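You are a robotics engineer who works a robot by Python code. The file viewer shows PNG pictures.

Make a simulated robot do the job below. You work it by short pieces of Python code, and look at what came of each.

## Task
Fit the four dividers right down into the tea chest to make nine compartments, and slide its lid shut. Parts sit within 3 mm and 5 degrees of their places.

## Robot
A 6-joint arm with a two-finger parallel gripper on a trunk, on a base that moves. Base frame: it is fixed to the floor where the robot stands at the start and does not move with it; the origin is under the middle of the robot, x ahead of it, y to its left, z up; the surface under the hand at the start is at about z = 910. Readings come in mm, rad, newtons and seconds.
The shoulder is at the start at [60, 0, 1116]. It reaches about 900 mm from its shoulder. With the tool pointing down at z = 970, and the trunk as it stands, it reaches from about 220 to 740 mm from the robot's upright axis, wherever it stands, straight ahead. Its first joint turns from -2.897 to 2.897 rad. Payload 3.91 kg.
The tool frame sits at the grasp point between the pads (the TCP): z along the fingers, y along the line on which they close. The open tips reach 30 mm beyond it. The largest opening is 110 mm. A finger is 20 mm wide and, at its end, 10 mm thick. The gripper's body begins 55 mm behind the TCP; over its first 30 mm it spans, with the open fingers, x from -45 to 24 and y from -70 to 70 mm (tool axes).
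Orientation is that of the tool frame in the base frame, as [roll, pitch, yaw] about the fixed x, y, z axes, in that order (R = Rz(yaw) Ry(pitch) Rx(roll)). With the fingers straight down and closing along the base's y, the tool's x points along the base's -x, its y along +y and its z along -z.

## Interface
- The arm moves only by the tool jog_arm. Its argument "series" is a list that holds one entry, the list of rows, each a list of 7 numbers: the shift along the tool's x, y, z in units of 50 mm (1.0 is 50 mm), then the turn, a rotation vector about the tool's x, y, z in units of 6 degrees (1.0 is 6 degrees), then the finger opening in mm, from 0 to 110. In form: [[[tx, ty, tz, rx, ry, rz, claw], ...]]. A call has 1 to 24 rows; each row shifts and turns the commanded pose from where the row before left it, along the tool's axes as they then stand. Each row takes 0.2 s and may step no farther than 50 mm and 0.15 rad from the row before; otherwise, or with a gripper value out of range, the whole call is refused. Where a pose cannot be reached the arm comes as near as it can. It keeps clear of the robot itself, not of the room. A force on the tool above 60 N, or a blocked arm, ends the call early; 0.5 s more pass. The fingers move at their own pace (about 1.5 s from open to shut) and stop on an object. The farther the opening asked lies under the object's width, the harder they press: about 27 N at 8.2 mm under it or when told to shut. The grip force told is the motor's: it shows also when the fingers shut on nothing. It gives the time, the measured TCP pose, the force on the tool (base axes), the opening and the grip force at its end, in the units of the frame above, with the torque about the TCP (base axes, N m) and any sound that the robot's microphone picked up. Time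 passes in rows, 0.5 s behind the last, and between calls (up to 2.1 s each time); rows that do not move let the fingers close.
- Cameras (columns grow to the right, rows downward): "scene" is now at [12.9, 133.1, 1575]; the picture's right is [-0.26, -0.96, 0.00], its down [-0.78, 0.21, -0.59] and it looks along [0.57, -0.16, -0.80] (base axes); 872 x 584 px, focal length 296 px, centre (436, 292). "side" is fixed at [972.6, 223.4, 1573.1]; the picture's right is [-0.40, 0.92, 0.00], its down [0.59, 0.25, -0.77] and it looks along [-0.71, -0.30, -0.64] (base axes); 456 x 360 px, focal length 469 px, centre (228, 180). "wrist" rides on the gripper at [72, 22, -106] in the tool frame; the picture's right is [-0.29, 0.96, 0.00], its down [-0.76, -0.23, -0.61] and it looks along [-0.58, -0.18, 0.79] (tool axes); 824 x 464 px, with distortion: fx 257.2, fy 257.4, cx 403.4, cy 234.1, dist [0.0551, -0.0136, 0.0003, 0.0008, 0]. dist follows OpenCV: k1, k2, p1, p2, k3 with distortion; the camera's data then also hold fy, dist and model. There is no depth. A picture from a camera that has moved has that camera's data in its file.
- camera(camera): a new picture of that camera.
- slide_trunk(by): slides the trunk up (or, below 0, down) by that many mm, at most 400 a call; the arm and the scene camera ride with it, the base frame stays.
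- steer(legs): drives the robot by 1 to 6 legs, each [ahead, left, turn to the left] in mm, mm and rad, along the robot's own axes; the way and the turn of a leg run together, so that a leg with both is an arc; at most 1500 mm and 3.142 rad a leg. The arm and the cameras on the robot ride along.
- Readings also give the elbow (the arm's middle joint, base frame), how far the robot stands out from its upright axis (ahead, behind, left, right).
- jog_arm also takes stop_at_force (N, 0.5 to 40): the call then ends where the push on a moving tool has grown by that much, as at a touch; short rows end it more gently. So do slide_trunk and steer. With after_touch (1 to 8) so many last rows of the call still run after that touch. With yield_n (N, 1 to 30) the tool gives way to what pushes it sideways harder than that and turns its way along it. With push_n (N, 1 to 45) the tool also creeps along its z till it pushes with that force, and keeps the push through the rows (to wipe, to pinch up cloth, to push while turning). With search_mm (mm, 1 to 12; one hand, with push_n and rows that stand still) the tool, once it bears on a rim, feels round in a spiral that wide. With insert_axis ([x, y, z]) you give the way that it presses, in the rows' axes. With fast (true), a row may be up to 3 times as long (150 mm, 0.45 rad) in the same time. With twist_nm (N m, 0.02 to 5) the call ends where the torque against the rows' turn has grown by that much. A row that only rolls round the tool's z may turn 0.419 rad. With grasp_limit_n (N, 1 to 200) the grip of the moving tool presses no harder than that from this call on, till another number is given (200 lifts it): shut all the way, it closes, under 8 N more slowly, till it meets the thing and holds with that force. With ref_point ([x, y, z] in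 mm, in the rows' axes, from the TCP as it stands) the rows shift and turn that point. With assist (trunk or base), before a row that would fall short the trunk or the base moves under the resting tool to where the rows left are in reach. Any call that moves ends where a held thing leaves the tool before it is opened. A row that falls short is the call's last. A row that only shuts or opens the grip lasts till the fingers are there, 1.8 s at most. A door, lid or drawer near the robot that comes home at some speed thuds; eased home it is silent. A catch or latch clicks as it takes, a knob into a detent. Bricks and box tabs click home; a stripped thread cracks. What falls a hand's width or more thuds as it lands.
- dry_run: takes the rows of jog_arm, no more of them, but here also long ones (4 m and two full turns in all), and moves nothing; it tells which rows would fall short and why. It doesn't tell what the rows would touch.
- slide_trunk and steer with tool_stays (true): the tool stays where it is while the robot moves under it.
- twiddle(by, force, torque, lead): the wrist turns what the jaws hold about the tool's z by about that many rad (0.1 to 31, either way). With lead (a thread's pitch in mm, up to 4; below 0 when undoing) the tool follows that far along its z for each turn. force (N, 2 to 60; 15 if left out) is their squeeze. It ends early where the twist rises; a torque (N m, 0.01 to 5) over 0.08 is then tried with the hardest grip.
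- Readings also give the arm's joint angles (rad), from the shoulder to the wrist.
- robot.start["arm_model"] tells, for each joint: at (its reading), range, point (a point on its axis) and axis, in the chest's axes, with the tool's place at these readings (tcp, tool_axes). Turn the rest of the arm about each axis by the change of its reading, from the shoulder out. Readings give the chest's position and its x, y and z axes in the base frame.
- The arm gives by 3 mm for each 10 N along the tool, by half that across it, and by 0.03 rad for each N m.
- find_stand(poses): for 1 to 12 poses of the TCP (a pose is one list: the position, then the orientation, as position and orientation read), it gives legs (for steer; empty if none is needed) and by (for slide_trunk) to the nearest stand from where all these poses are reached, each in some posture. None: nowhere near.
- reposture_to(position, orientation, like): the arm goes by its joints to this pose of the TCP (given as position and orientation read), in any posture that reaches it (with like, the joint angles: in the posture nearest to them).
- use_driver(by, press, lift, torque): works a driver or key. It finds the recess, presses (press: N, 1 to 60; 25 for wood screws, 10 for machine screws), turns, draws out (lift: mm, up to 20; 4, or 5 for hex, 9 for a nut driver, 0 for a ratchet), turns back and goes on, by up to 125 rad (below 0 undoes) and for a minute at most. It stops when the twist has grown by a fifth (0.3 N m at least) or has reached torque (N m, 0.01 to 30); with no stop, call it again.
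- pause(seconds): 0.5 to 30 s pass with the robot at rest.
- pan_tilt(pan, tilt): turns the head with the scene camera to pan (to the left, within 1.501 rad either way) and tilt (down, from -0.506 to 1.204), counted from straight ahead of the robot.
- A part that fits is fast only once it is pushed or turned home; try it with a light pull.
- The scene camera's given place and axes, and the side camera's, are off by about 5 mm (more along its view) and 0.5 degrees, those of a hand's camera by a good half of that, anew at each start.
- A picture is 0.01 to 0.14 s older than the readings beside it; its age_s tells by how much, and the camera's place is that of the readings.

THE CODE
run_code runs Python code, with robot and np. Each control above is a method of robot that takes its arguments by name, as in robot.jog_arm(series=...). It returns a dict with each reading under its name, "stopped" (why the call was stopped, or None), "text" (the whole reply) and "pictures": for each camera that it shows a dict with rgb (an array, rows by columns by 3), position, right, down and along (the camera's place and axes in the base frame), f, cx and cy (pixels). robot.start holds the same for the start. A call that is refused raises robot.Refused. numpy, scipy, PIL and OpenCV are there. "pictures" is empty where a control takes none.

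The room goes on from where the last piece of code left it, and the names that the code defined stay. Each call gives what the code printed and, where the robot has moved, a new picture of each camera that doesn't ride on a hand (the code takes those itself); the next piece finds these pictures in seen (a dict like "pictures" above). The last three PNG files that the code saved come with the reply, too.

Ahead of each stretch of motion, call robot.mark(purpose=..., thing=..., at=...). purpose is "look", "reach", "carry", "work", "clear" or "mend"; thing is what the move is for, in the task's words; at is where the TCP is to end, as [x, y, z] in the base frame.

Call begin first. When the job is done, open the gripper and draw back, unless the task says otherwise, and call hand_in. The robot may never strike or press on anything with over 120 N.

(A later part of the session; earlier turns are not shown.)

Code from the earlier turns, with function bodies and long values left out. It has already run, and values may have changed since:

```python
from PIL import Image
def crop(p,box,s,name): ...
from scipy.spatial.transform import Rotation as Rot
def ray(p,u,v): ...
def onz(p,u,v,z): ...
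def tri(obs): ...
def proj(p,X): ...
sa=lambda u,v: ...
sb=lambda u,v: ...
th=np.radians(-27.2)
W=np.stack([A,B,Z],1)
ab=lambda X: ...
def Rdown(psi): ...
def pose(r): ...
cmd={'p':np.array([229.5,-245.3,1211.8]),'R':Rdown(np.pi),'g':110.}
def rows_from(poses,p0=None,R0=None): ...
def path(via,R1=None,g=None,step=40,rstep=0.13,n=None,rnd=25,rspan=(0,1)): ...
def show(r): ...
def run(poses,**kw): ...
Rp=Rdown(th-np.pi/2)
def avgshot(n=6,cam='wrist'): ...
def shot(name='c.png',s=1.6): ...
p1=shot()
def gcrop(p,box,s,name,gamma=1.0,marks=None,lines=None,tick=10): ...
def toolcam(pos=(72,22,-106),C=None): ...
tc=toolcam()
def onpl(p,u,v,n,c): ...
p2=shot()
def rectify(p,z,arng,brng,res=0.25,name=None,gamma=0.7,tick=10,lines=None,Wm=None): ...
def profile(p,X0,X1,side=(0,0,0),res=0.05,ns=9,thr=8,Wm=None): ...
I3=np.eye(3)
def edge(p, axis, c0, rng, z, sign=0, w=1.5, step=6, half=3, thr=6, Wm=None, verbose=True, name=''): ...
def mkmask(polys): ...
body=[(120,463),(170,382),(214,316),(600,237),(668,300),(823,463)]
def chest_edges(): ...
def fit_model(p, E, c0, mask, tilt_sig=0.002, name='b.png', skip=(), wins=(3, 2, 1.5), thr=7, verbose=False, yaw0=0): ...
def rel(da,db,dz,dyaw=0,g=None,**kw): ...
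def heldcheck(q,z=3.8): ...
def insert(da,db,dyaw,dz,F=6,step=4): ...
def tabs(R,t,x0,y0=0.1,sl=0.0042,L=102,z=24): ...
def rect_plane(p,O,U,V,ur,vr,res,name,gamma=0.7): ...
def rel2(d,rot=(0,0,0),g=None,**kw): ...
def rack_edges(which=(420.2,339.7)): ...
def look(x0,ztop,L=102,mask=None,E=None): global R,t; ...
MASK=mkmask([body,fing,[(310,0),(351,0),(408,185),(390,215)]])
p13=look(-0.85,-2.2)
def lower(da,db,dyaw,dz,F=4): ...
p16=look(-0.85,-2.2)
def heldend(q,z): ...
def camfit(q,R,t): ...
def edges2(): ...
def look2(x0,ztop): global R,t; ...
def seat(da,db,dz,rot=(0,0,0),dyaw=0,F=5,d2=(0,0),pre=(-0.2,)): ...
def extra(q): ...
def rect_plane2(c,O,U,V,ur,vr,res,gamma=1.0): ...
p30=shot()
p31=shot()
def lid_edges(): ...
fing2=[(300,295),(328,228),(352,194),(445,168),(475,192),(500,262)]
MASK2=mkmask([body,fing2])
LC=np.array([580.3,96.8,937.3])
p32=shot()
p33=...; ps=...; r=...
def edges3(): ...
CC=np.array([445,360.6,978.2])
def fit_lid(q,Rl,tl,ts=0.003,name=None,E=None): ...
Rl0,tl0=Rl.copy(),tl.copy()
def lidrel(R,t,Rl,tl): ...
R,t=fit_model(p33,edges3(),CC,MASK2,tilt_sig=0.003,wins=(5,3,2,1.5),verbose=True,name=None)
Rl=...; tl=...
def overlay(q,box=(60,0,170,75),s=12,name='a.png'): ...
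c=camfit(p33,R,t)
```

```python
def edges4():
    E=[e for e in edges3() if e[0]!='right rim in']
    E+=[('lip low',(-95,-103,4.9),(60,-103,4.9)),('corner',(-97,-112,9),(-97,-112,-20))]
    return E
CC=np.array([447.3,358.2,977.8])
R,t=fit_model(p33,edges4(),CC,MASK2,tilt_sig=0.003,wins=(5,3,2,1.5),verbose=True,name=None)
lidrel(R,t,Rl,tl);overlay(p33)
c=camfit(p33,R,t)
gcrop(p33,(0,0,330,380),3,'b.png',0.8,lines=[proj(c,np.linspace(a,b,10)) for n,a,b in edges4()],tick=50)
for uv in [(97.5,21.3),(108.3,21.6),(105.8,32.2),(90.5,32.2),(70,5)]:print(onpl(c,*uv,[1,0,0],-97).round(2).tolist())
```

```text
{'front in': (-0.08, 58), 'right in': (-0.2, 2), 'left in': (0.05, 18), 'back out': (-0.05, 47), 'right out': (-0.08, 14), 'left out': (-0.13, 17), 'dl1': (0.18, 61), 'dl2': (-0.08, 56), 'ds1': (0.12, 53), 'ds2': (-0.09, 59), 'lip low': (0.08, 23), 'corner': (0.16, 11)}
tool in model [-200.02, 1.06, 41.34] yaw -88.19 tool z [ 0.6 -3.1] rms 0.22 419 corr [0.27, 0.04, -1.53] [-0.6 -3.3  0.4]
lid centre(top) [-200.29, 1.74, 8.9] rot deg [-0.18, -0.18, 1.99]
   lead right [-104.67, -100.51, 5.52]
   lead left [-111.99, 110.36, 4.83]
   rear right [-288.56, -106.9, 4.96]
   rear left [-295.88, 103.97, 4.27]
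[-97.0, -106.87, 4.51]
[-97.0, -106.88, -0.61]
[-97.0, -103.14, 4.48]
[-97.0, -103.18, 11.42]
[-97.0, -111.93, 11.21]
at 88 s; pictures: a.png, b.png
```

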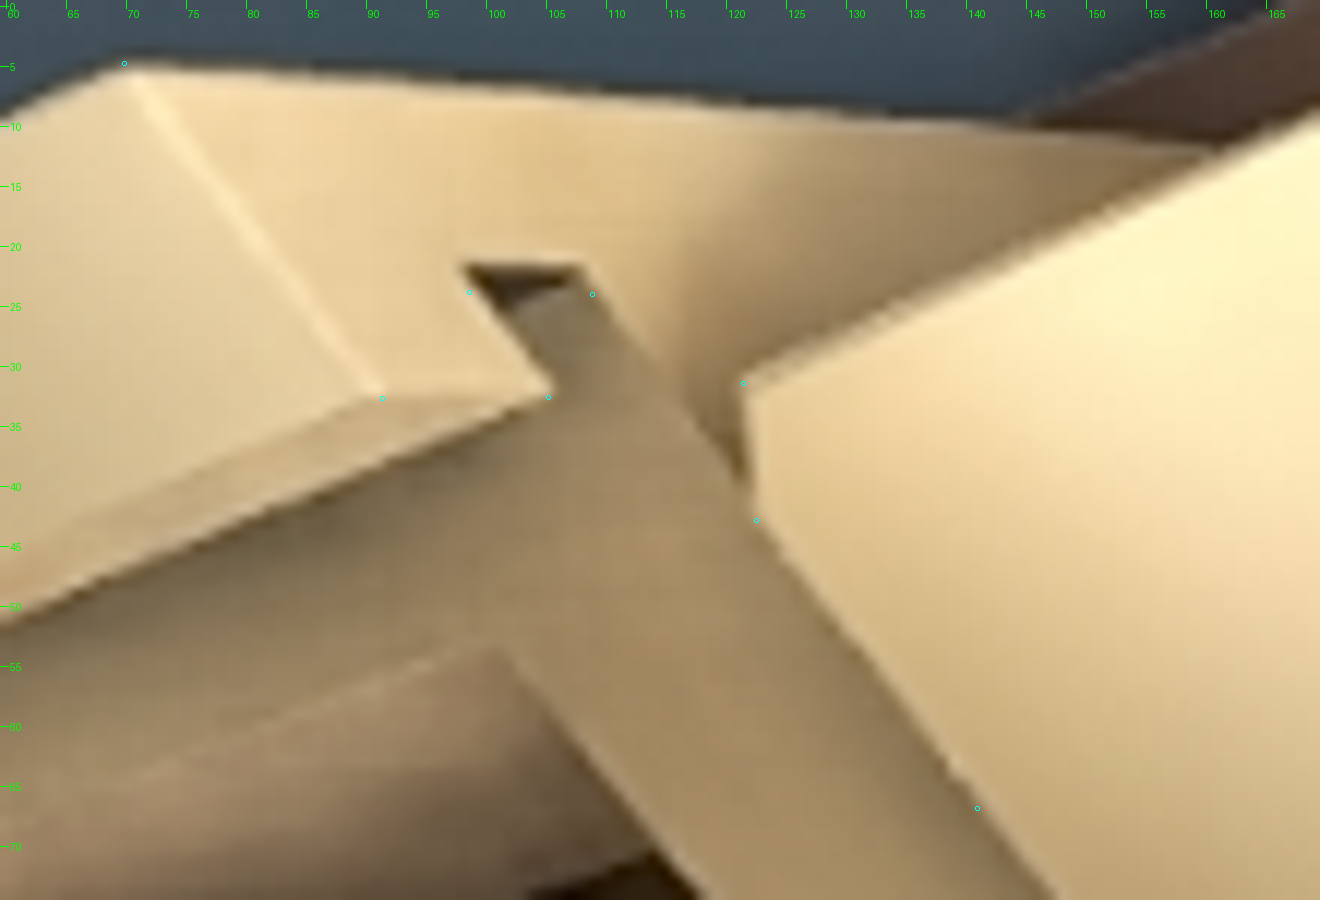

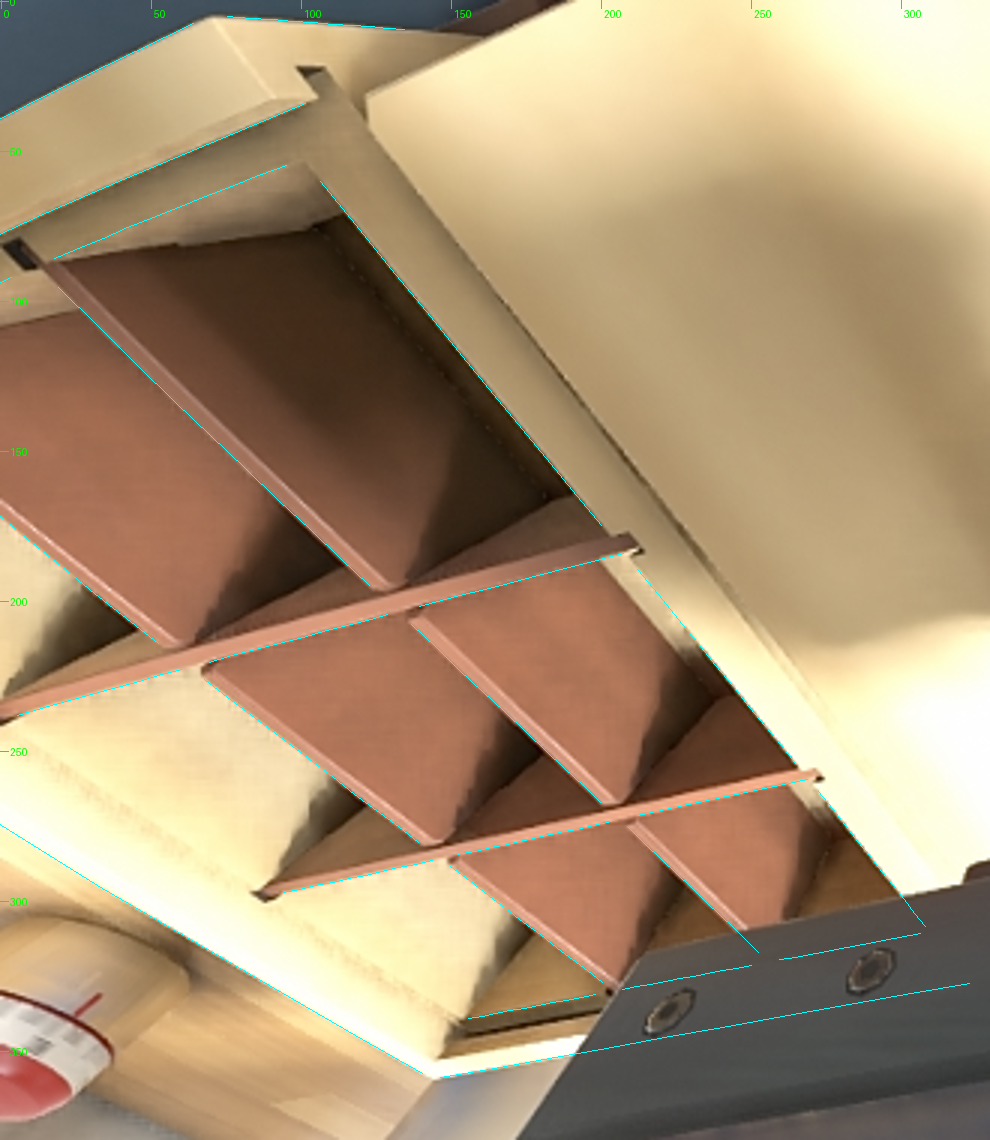

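```python
def look3():
    global R,t,Rl,tl
    q=shot();R,t=fit_model(q,edges4(),CC,MASK2,tilt_sig=0.003,wins=(4,3,2,1.5),name=None)
    Rl,tl=fit_lid(q,Rl0,tl0,0.01);lidrel(R,t,Rl,tl);overlay(q);return q
q0=cmd['p'].copy()
ps=[(q0+W@np.array(d),cmd['R'],0) for d in [(2,0,-.4),(6,-.2,-1.2),(10,-.4,-2.2),(12,-.5,-3.2),(12.5,-.5,-4.1),(12.5,-.5,-4.8),(12.5,-.5,-5.3),(12.5,-.5,-5.8)]]
r=run(ps,stop_at_force=3)
p34=look3()
```

```text
t 89.7 stopped None | ab [ 259.2  360.9 1014.5] cmd [ 258.5  359.5 1014.2] rot err(deg,ab) [-0.28, -0.16, -0.05] | F [ 0.5  0.1 -0.1] T [0.01, -0.08, -0.01] gap 22.8 27.2
tool in model [-187.34, 0.63, 35.94] yaw -88.2 tool z [ 2.6 -3. ] rms 0.22 396 corr [1.18, -0.82, -0.95] [ 0.3 -1.4 -1.1]
tool in model [-0.12, -0.73, 32.31] yaw -90.18 tool z [ 1.5 -3.2] rms 0.2 108 corr [-0.44, -0.13, -0.1] [-4.1 -4.2  0.7]
lid centre(top) [-187.2, 1.36, 3.63] rot deg [0.01, -0.06, 1.98]
   lead right [-91.61, -100.9, -0.29]
   lead left [-98.9, 109.98, -0.27]
   rear right [-275.5, -107.25, -0.48]
   rear left [-282.79, 103.62, -0.46]
at 90 s; pictures: scene, side, c.png, a.png
```

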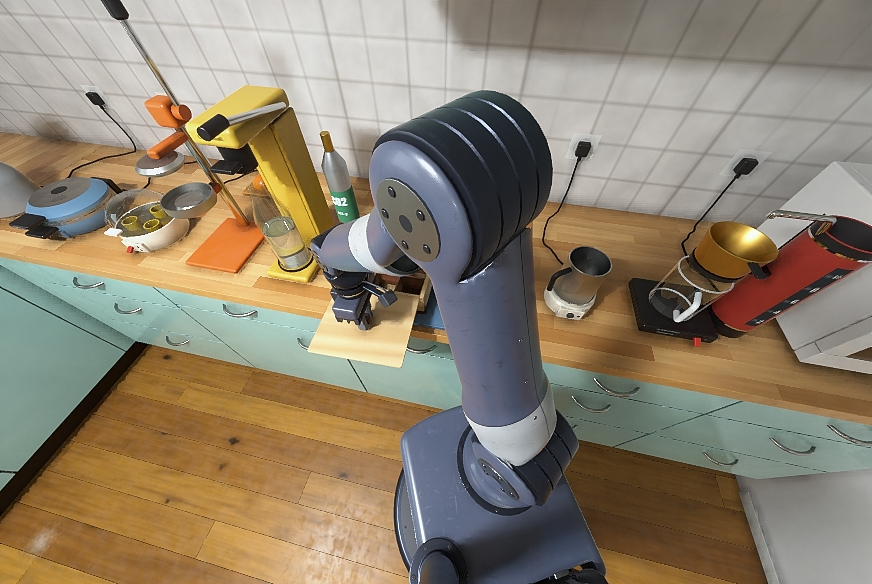

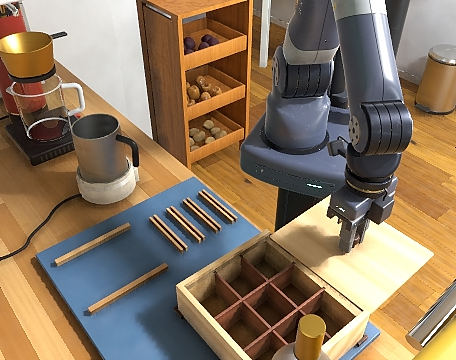

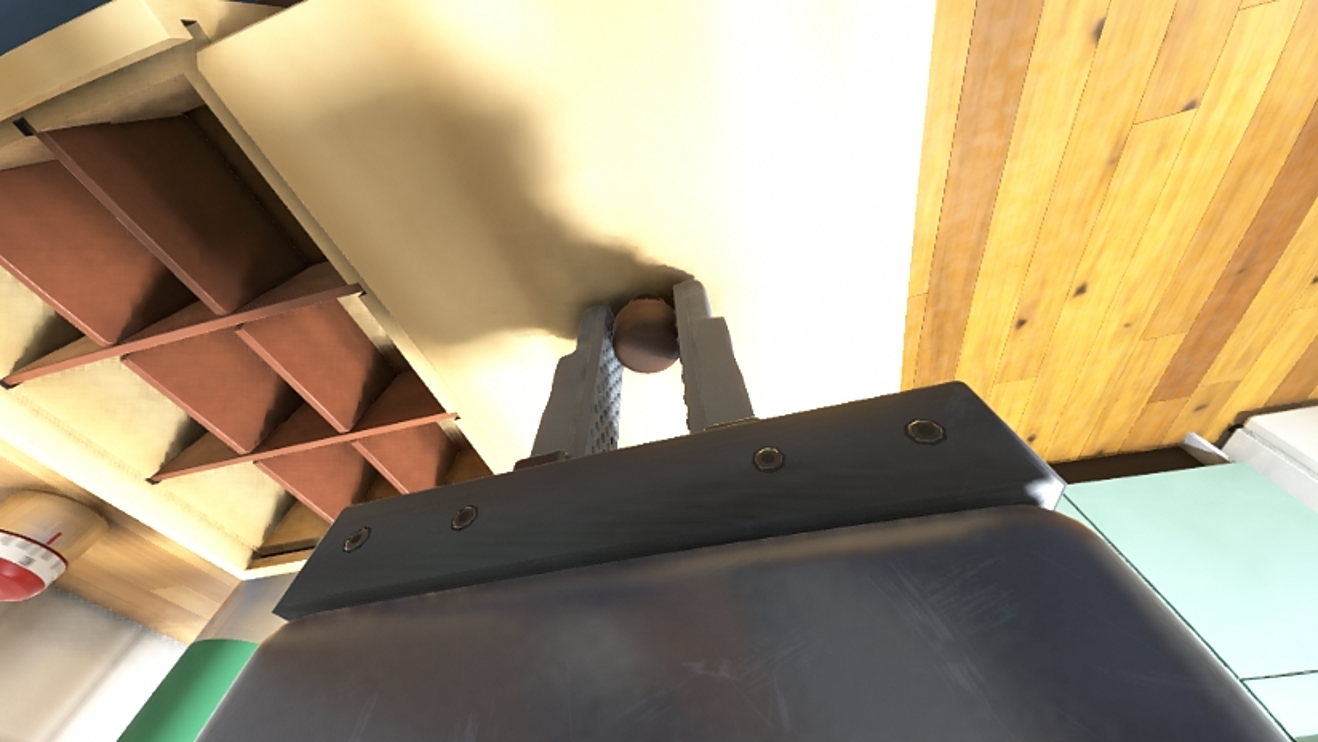

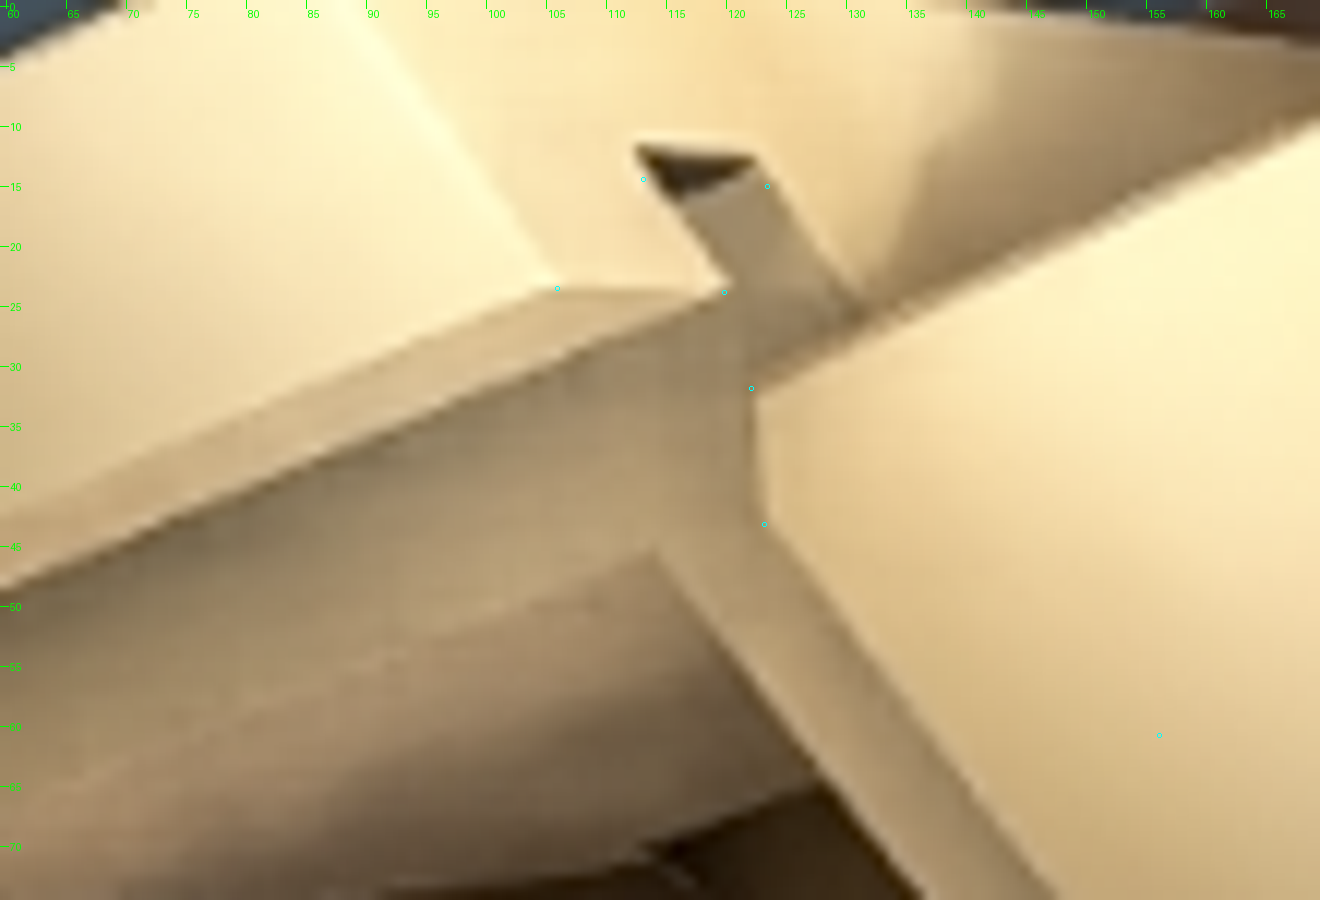

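```python
robot.mark(purpose='work',thing='lid',at=(W@[442,358.3,1014.8]).tolist())
q0=cmd['p'].copy();R0=cmd['R'].copy();Yw=lambda d:Rot.from_rotvec([0,0,np.radians(d)]).as_matrix()
ps=[(q0+W@np.array([da,-1.3*s,0]),Yw(-1.9*s)@R0,0) for da,s in [(0,.15),(.2,.35),(.5,.55),(1,.75),(1.8,.9),(3,1),(5,1),(8,1),(12,1),(16,1),(20,1),(23,1),(25,1)]]
r=run(ps,stop_at_force=6)
p35=look3()
```

```text
t 92.8 stopped None | ab [ 285.   359.7 1015.4] cmd [ 283.5  358.2 1014.2] rot err(deg,ab) [-0.11, 0.03, -0.16] | F [-0.1 -0.3 -0.6] T [-0.01, 0.02, 0.03] gap 22.8 27.3
tool in model [-162.26, -0.82, 35.83] yaw -90.1 tool z [ 2.8 -2.6] rms 0.17 327 corr [0.7, -0.28, -1.8] [-1.5 -2.7  0.8]
tool in model [-0.34, -1.4, 32.09] yaw -90.28 tool z [-3.3 -2.3] rms 0.17 121 corr [-0.65, -0.8, -0.32] [-3.3  0.6 -1. ]
lid centre(top) [-161.74, 0.57, 3.74] rot deg [-0.01, -0.35, 0.18]
   lead right [-69.38, -104.64, 0.33]
   lead left [-70.05, 106.36, 0.28]
   rear right [-253.38, -105.22, -0.8]
   rear left [-254.04, 105.78, -0.85]
at 93 s; pictures: scene, side, c.png, a.png
```

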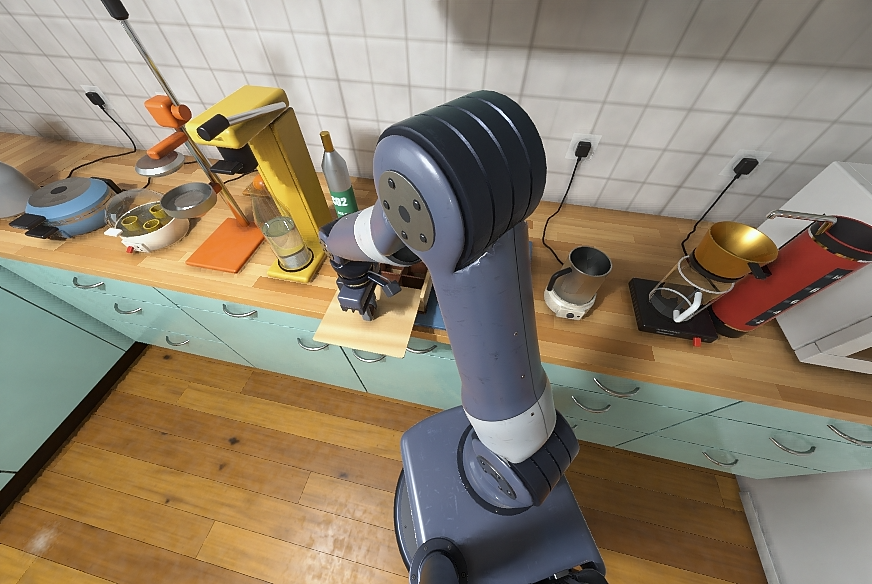

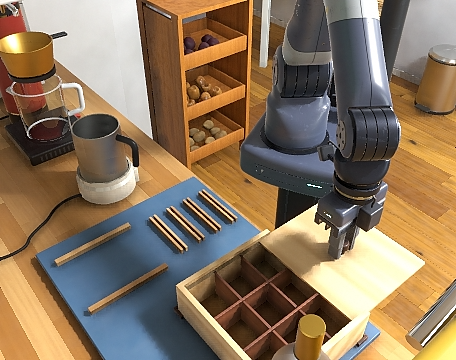

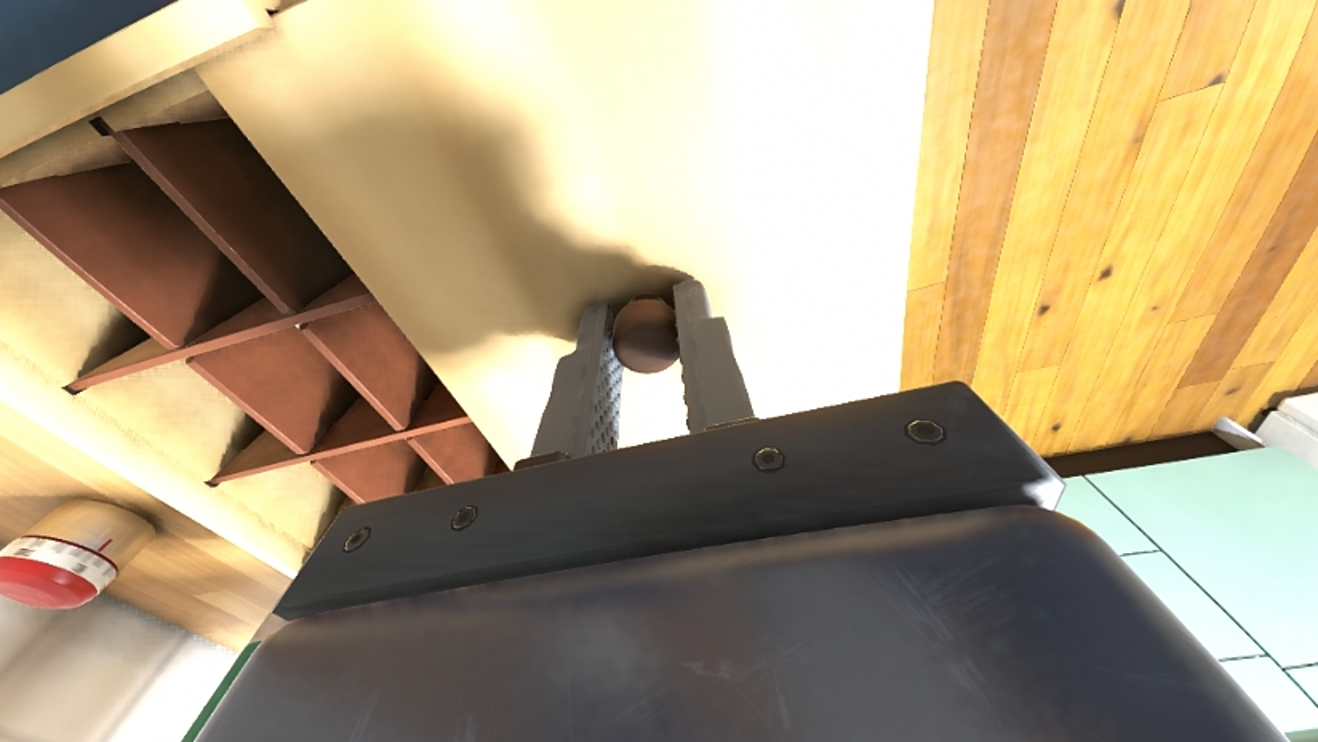

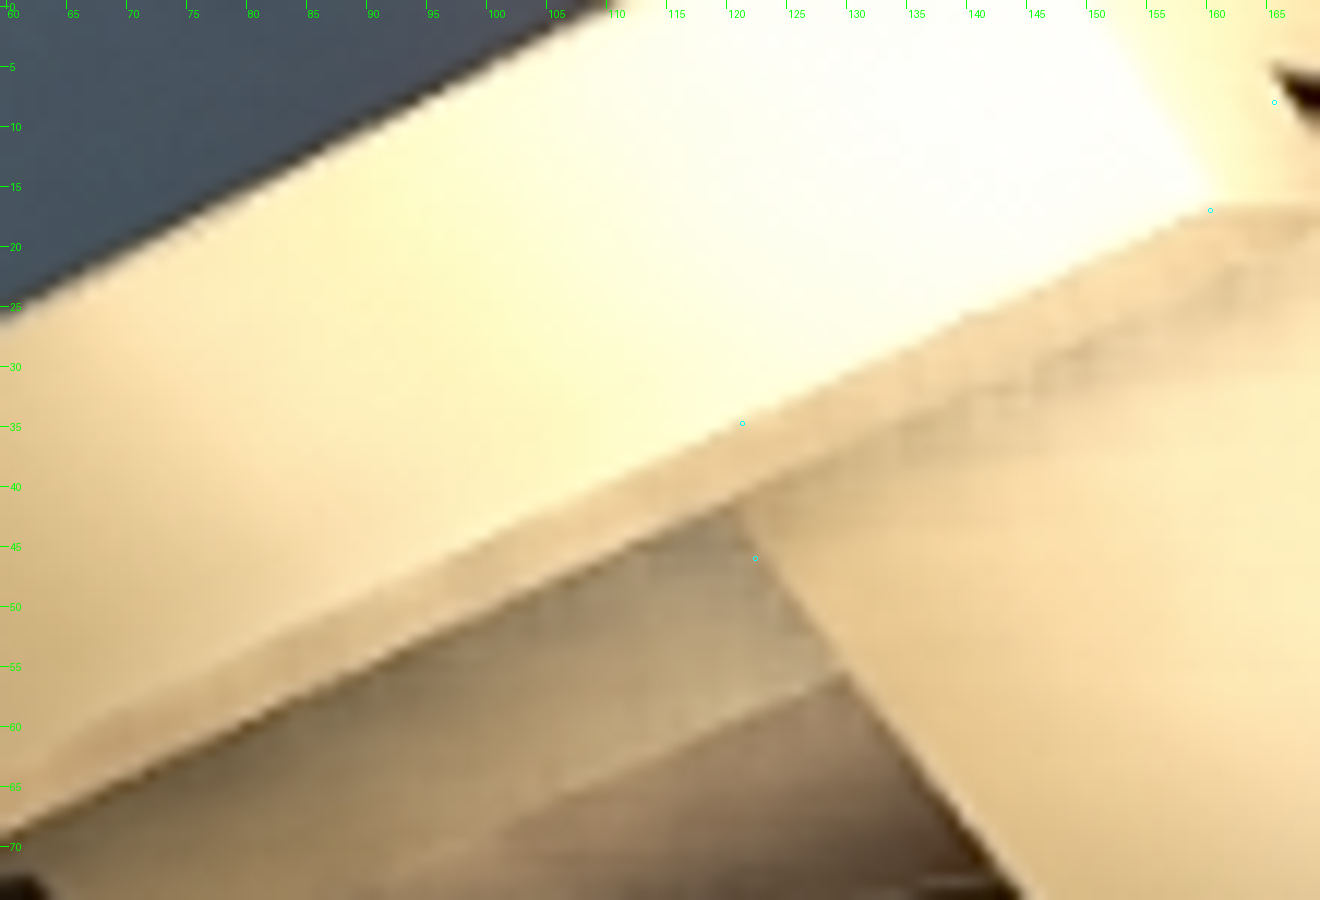

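```python
q0=cmd['p'].copy();R0=cmd['R'].copy()
das=[2,6]+list(np.linspace(15,147,12))+[151,154,156,157.2,158.2,159,159.8,160.6,161.4]
ps=[]
for da in das:
    s=min(1,da/70)
    ps.append((q0+W@np.array([da,-0.2*s,0.6*s]),Rot.from_rotvec(W@np.radians([0,0.2*s,-0.08*s])).as_matrix()@R0,0))
r=run(ps,stop_at_force=10)
print(r['text'])
p36=shot()
```

```text
t 101.2 stopped stopped in row 23: the force on the tool changed by as much as was asked; the commanded pose now lies on the row's line, as far along as the tool got | ab [ 441.2  359.5 1015.1] cmd [ 444.9  358.  1014.8] rot err(deg,ab) [-0.11, 0.01, -0.02] | F [-3.5  1.3  1.1] T [0.03, 0.1, 0.01] gap 22.8 26.9
time_s: 101.2
position: [556.7, 118.1, 1015.1]
orientation: [3.138, -0.002, -2.049]
contact_force: [-2.5, 2.7, 1.1]
ft_torque: [0.07, 0.08, 0.01]
finger_gap: 22.8
finger_force: 26.9
joint angles: [-0.23, 0.75, 0.0, 1.304, 0.002, 1.093, -0.864]
elbow: [279.5, 51.5, 1400.7]
joints allow a turn about the tool's z of: [3.84, -2.094]
trunk travel left (down, up): [-556.0, 34.0]
robot x, y, heading: [-0.0, -1.3, -0.003]
stands out: [618.0, 296.0, 296.0, 296.0]
chest position: [1.0, 1.2, 1116.8]
chest axes: [[1.0, -0.0002, -0.0007], [0.0002, 1.0, -0.0009], [0.0007, 0.0009, 1.0]]
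head pan, tilt: [-0.267, 0.935]
stopped in row 23: the force on the tool changed by as much as was asked; the commanded pose now lies on the row's line, as far along as the tool got
at 101 s; pictures: scene, side, c.png
```

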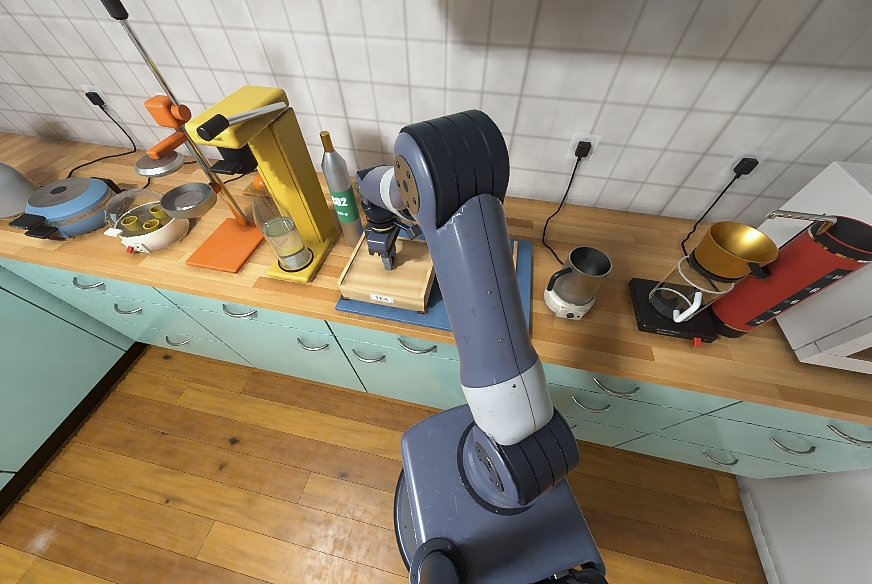

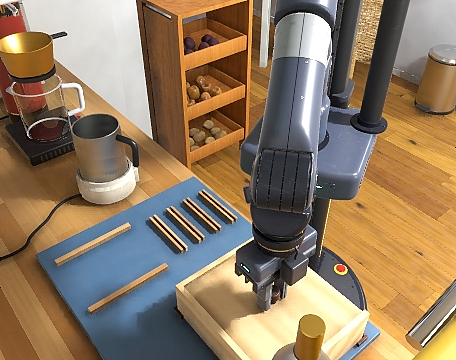

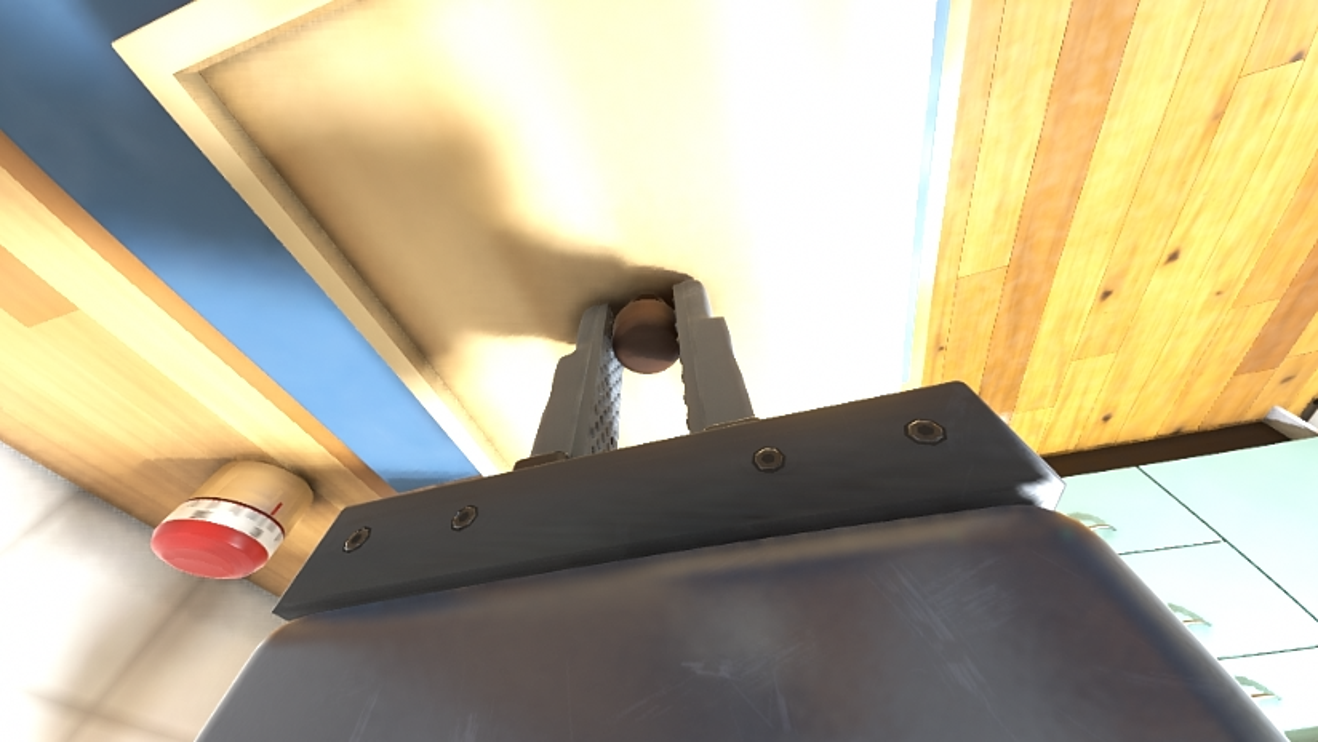

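```python
E5=[e for e in chest_edges() if e[0] in('back out','right out')]+[('back rim in',(88,-100,11.2),(88,100,11.2)),('right rim in',(-94,-103,11.2),(85,-103,11.2))]
CC=np.array([445.5,359.5,978.5])
R,t=fit_model(p36,E5+[('lid front',(-96,-100,4.2),(-96,100,4.2))],CC,MASK2,tilt_sig=0.002,wins=(5,3,2,1.5),verbose=True,name=None)
c=camfit(p36,R,t)
for b in(-80,-40,0):print(b,profile(c,[80,b,4.2],[106,b,4.2],(0,5,0),thr=5,Wm=I3))
ims=[rect_plane2(c,(88,0,0),(0,1,0),(0,0,1),(-108,-20),(-8,16),0.07)]
for q in (p13,p16):
    R_,t_=fit_model(q,chest_edges(),np.array([445,360.6,978.2]),MASK,tilt_sig=0.004,wins=(6,4,2,1.5),name=None)
    ims.append(rect_plane2(camfit(q,R_,t_),(88,0,0),(0,1,0),(0,0,1),(-108,-20),(-8,16),0.07))
Image.fromarray(np.vstack(ims)).save('a.png')
gcrop(p33,(70,280,200,370),9,'b.png',1.6)
```

```text
{'back out': (-0.14, 62), 'right out': (-0.18, 9), 'back rim in': (0.18, 55), 'right rim in': (0.1, 17), 'lid front': (-0.04, 17)}
tool in model [-4.52, -1.8, 35.73] yaw -90.21 tool z [ 4.  -1.6] rms 0.23 160 corr [-0.03, -0.68, -1.4] [ -1.1 -10.2   1.6]
-80 [(85.4, -12), (87.45, 22), (89.5, 12), (94.4, 37), (103.5, -84)]
-40 [(85.0, -10), (87.6, 15), (94.4, 38), (103.55, -38)]
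0 [(86.55, -14), (87.85, 12), (94.3, 38), (103.55, -50)]
tool in model [-28.54, 0.78, 55.21] yaw -89.66 tool z [-5.2 -2. ] rms 0.16 248 corr [-0.03, 1.68, 0.14] [-1.   2.4 -0.1]
tool in model [-28.31, -1.32, -3.71] yaw -89.71 tool z [-2.1 11.5] rms 0.17 169 corr [-0.37, -0.29, -2.01] [-2.4  1.2  0.4]
at 101 s; pictures: a.png, b.png
```

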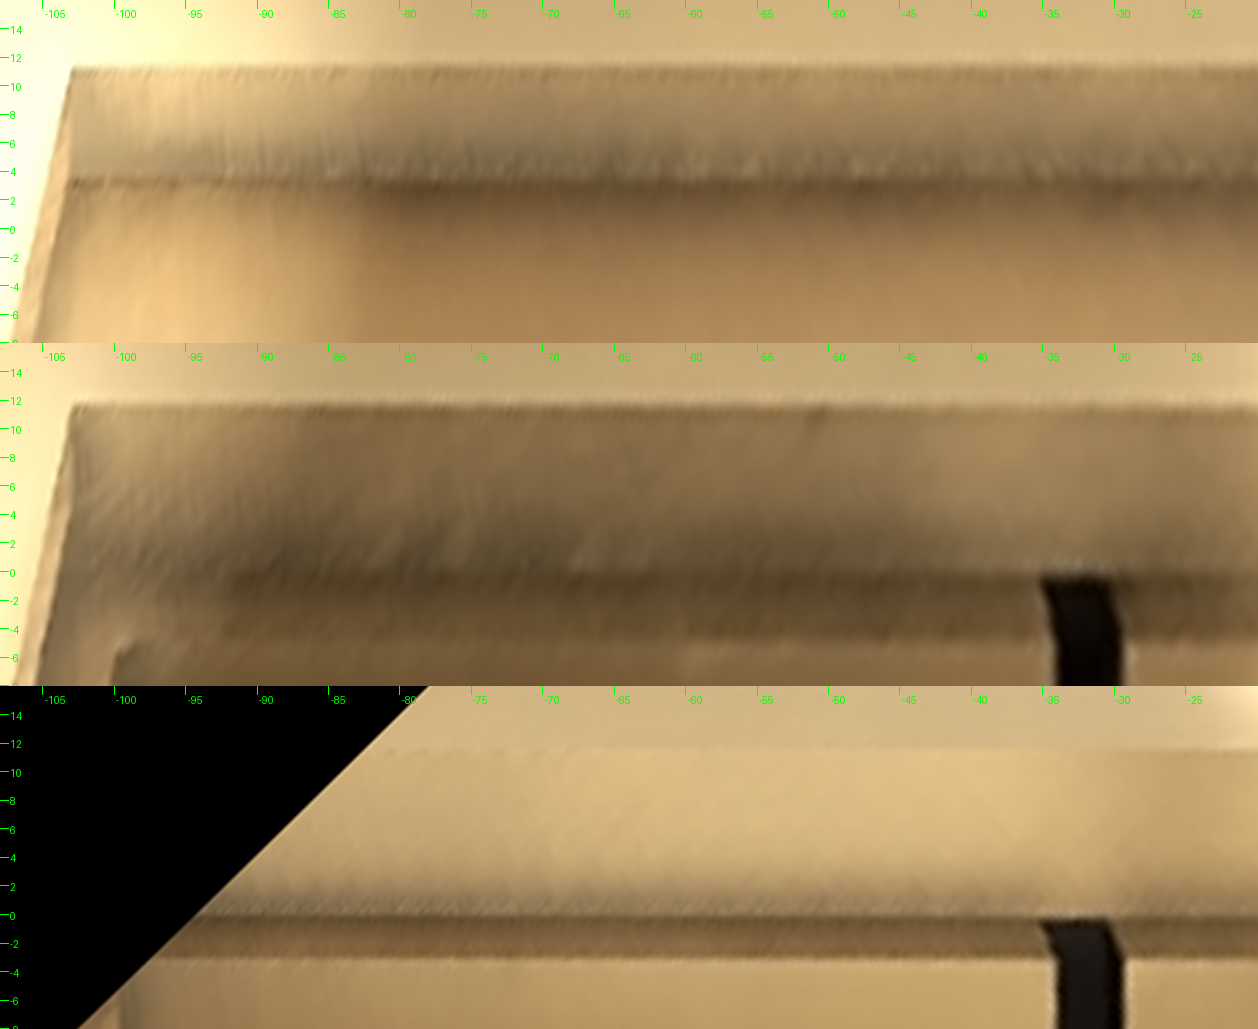

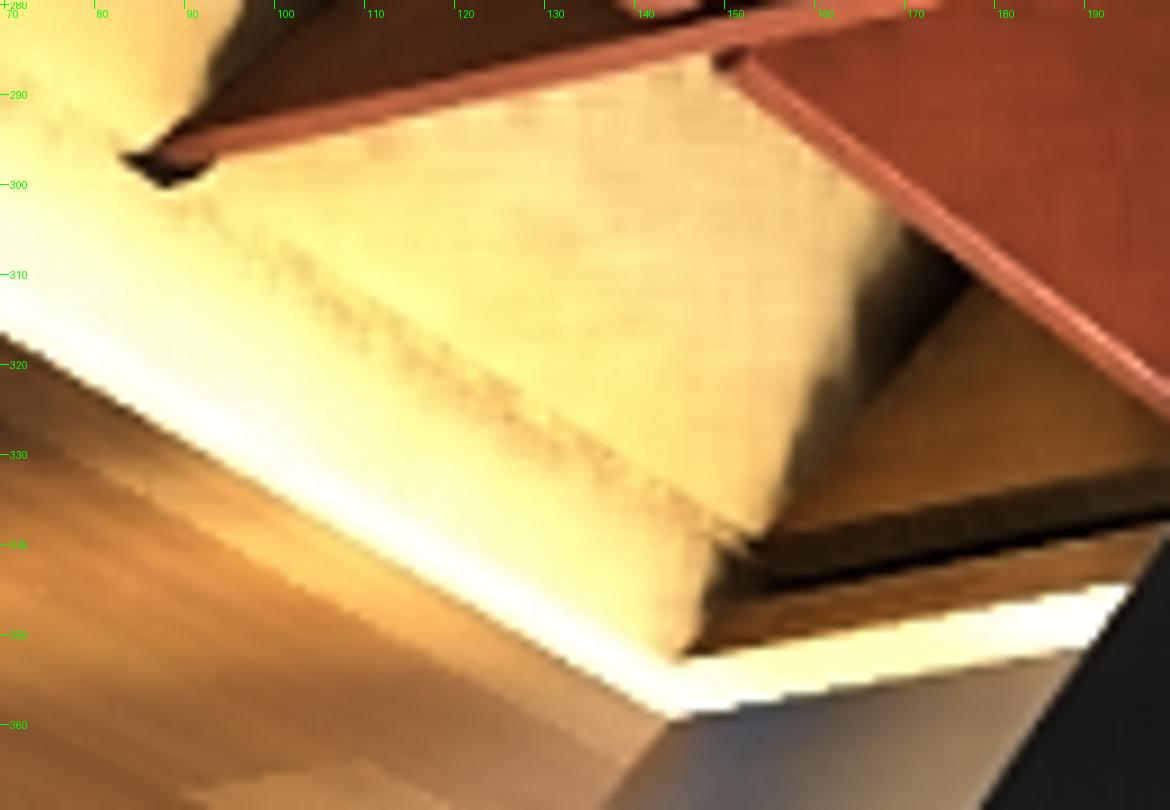

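```python
cmd['p']=W@[441.6,358,1014.8]
robot.mark(purpose='clear',thing='lid',at=(W@[400,290,1170]).tolist())
r=run([(cmd['p'],cmd['R'],42)])
r=run(path([cmd['p']+[0,0,70],W@[400,290,1170]],Rp,80,step=35,rnd=30))
p37=shot()
sd=avgshot(6,'side');gcrop(sd,(170,225,380,360),6,'b.png')
R,t=fit_model(p37,E5,CC,mkmask([body]),tilt_sig=0.002,wins=(4,3,2,1.5),verbose=True,name=None)
c=camfit(p37,R,t)
rectify(c,4,(-115,115),(-130,130),0.22,'a.png',2.0,Wm=I3)
for b in(-80,-40):print(b,profile(c,[80,b,4],[106,b,4],(0,5,0),thr=4,Wm=I3),profile(c,[-104,b,4],[-88,b,4],(0,5,0),thr=4,Wm=I3))
```

```text
t 102.4 stopped None | ab [ 441.4  359.5 1014.6] cmd [ 441.6  358.  1014.8] rot err(deg,ab) [-0.23, 0.12, -0.02] | F [ 0.4 -0.2 -0.8] T [-0.01, 0.03, 0.02] gap 41.6 0.1
t 104.6 stopped None | ab [ 399.1  291.1 1168.4] cmd [ 400.  290. 1170.] rot err(deg,ab) [-0.11, 0.21, -0.2] | F [-0.  -0.4 -1. ] T [0.0, 0.01, -0.01] gap 79.7 0.0
{'back out': (0.05, 78), 'right out': (0.02, 75), 'back rim in': (-0.05, 68), 'right rim in': (-0.01, 69)}
tool in model [-45.06, -70.05, 189.99] yaw -90.21 tool z [-3.7 -3.4] rms 0.28 290 corr [1.76, -0.1, -1.65] [ 0.5 -0.1 -1.6]
-80 [(86.5, -8), (88.3, 17), (92.0, 19), (101.1, -90)] [(-94.85, 67)]
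-40 [(86.1, -5), (88.45, 14), (91.9, 12), (101.15, -93)] [(-94.95, 54)]
at 105 s; pictures: scene, side, c.png, b.png, a.png
```

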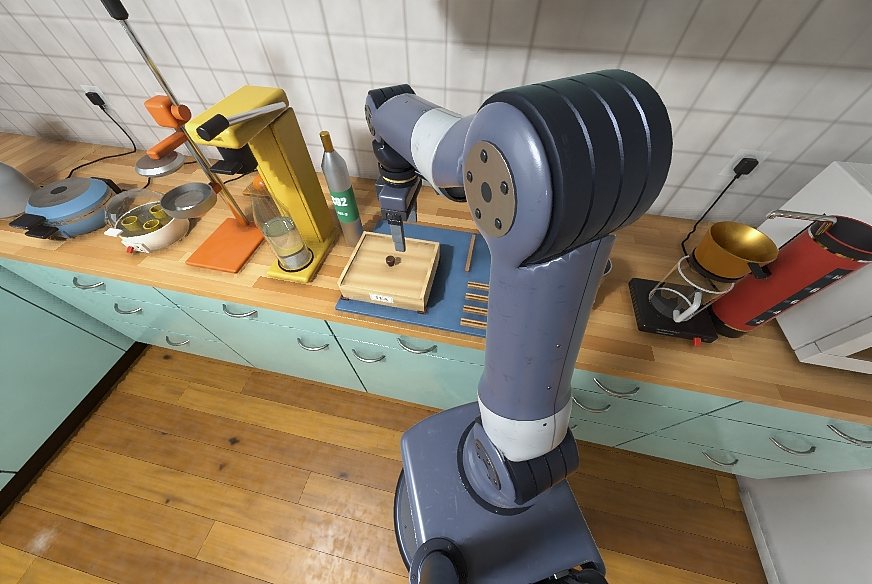

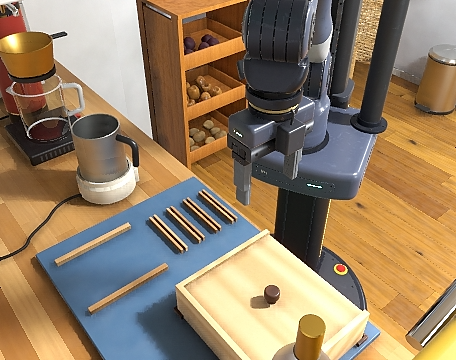

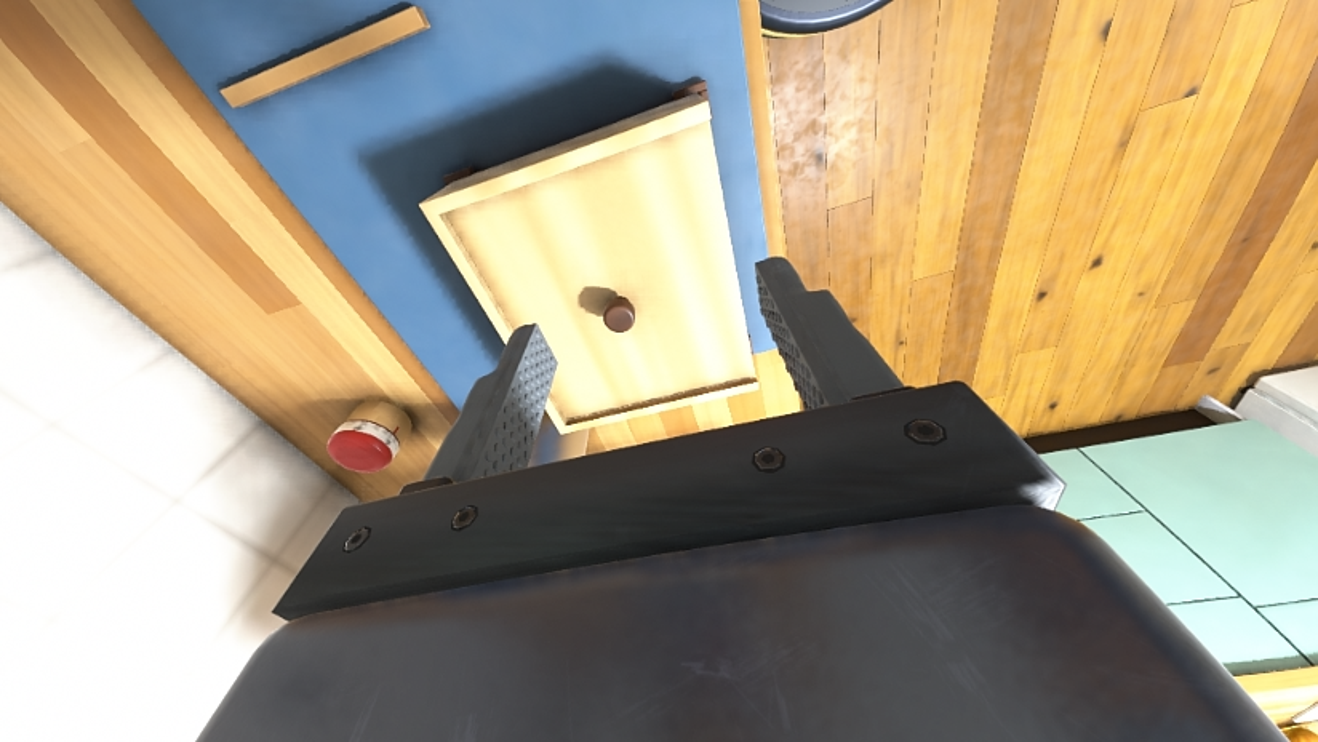

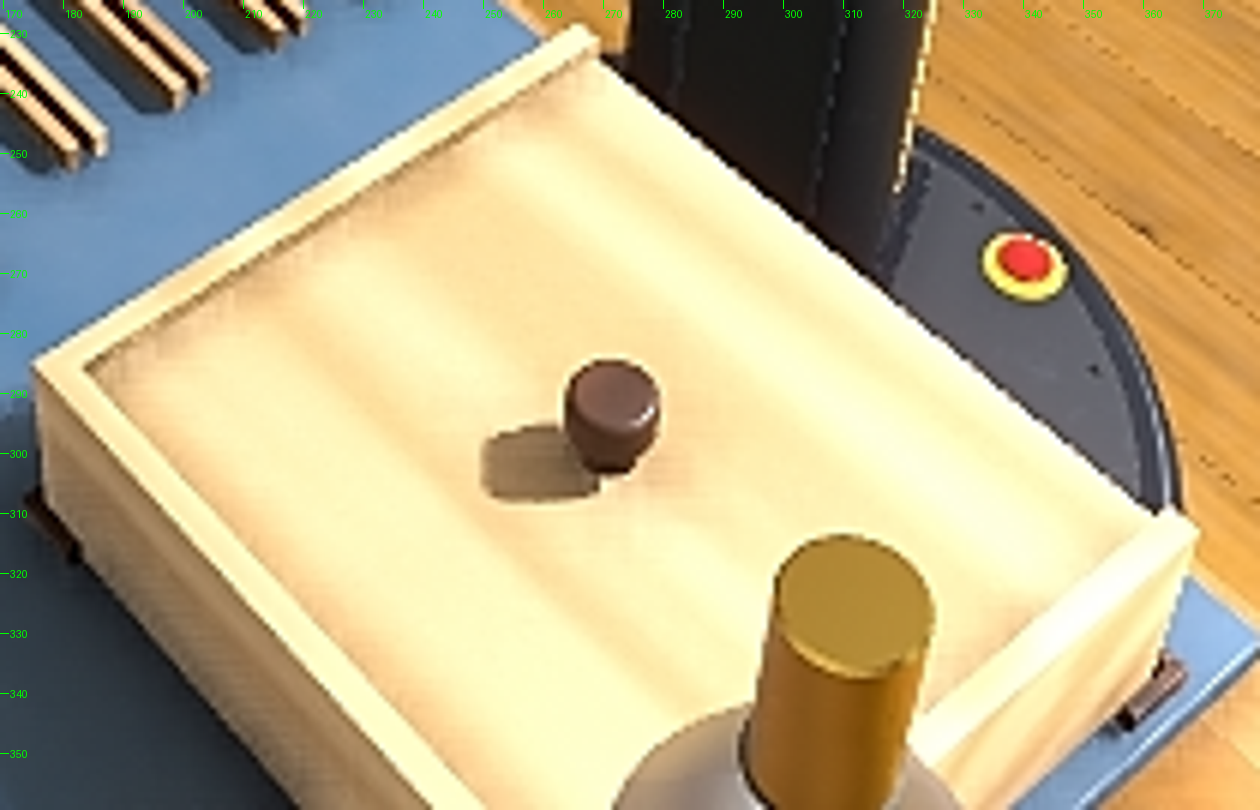

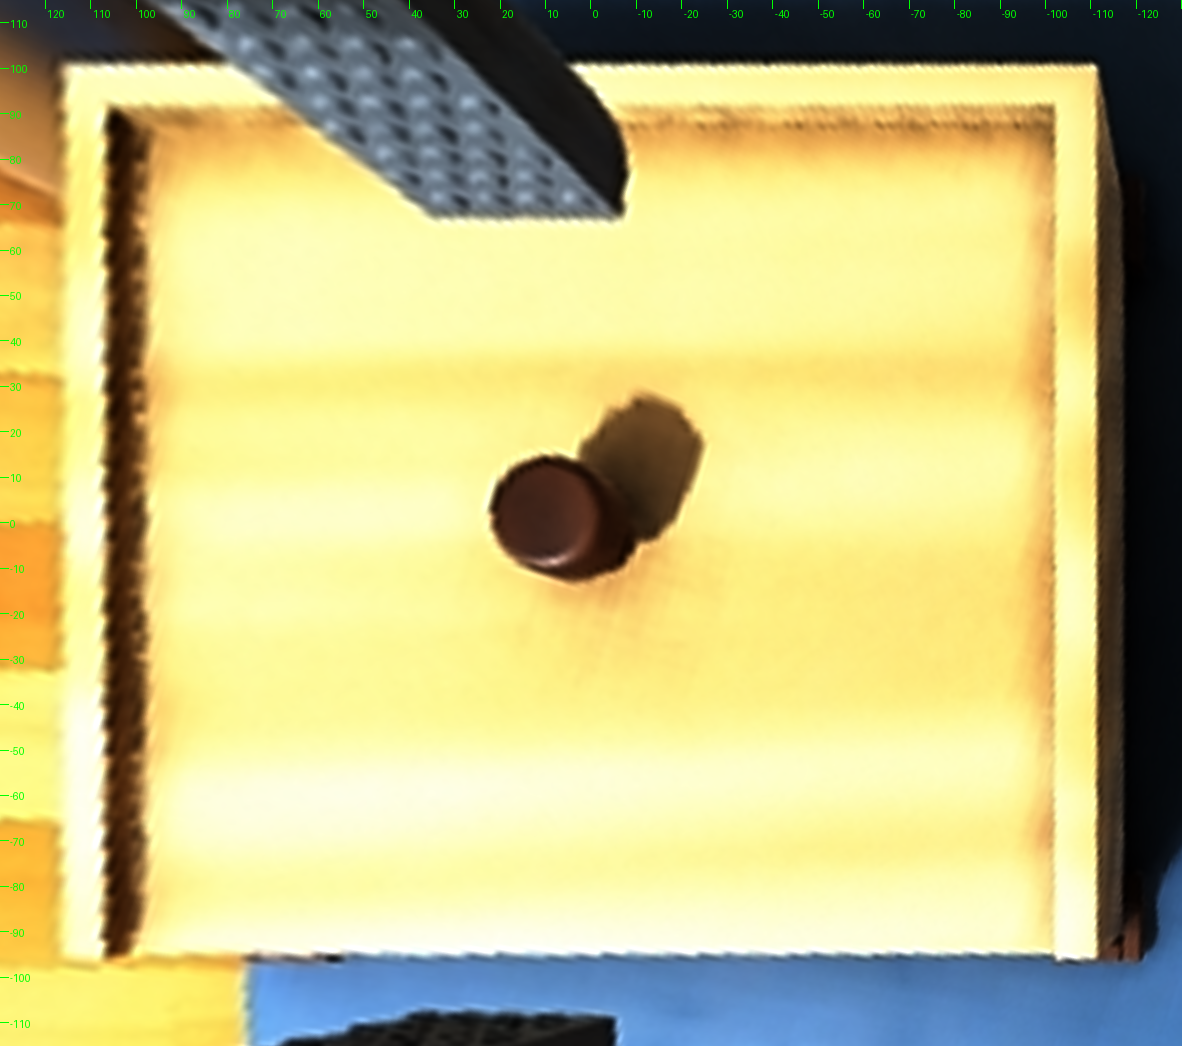

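Request:
hand_in()

```text
Handed in.
```

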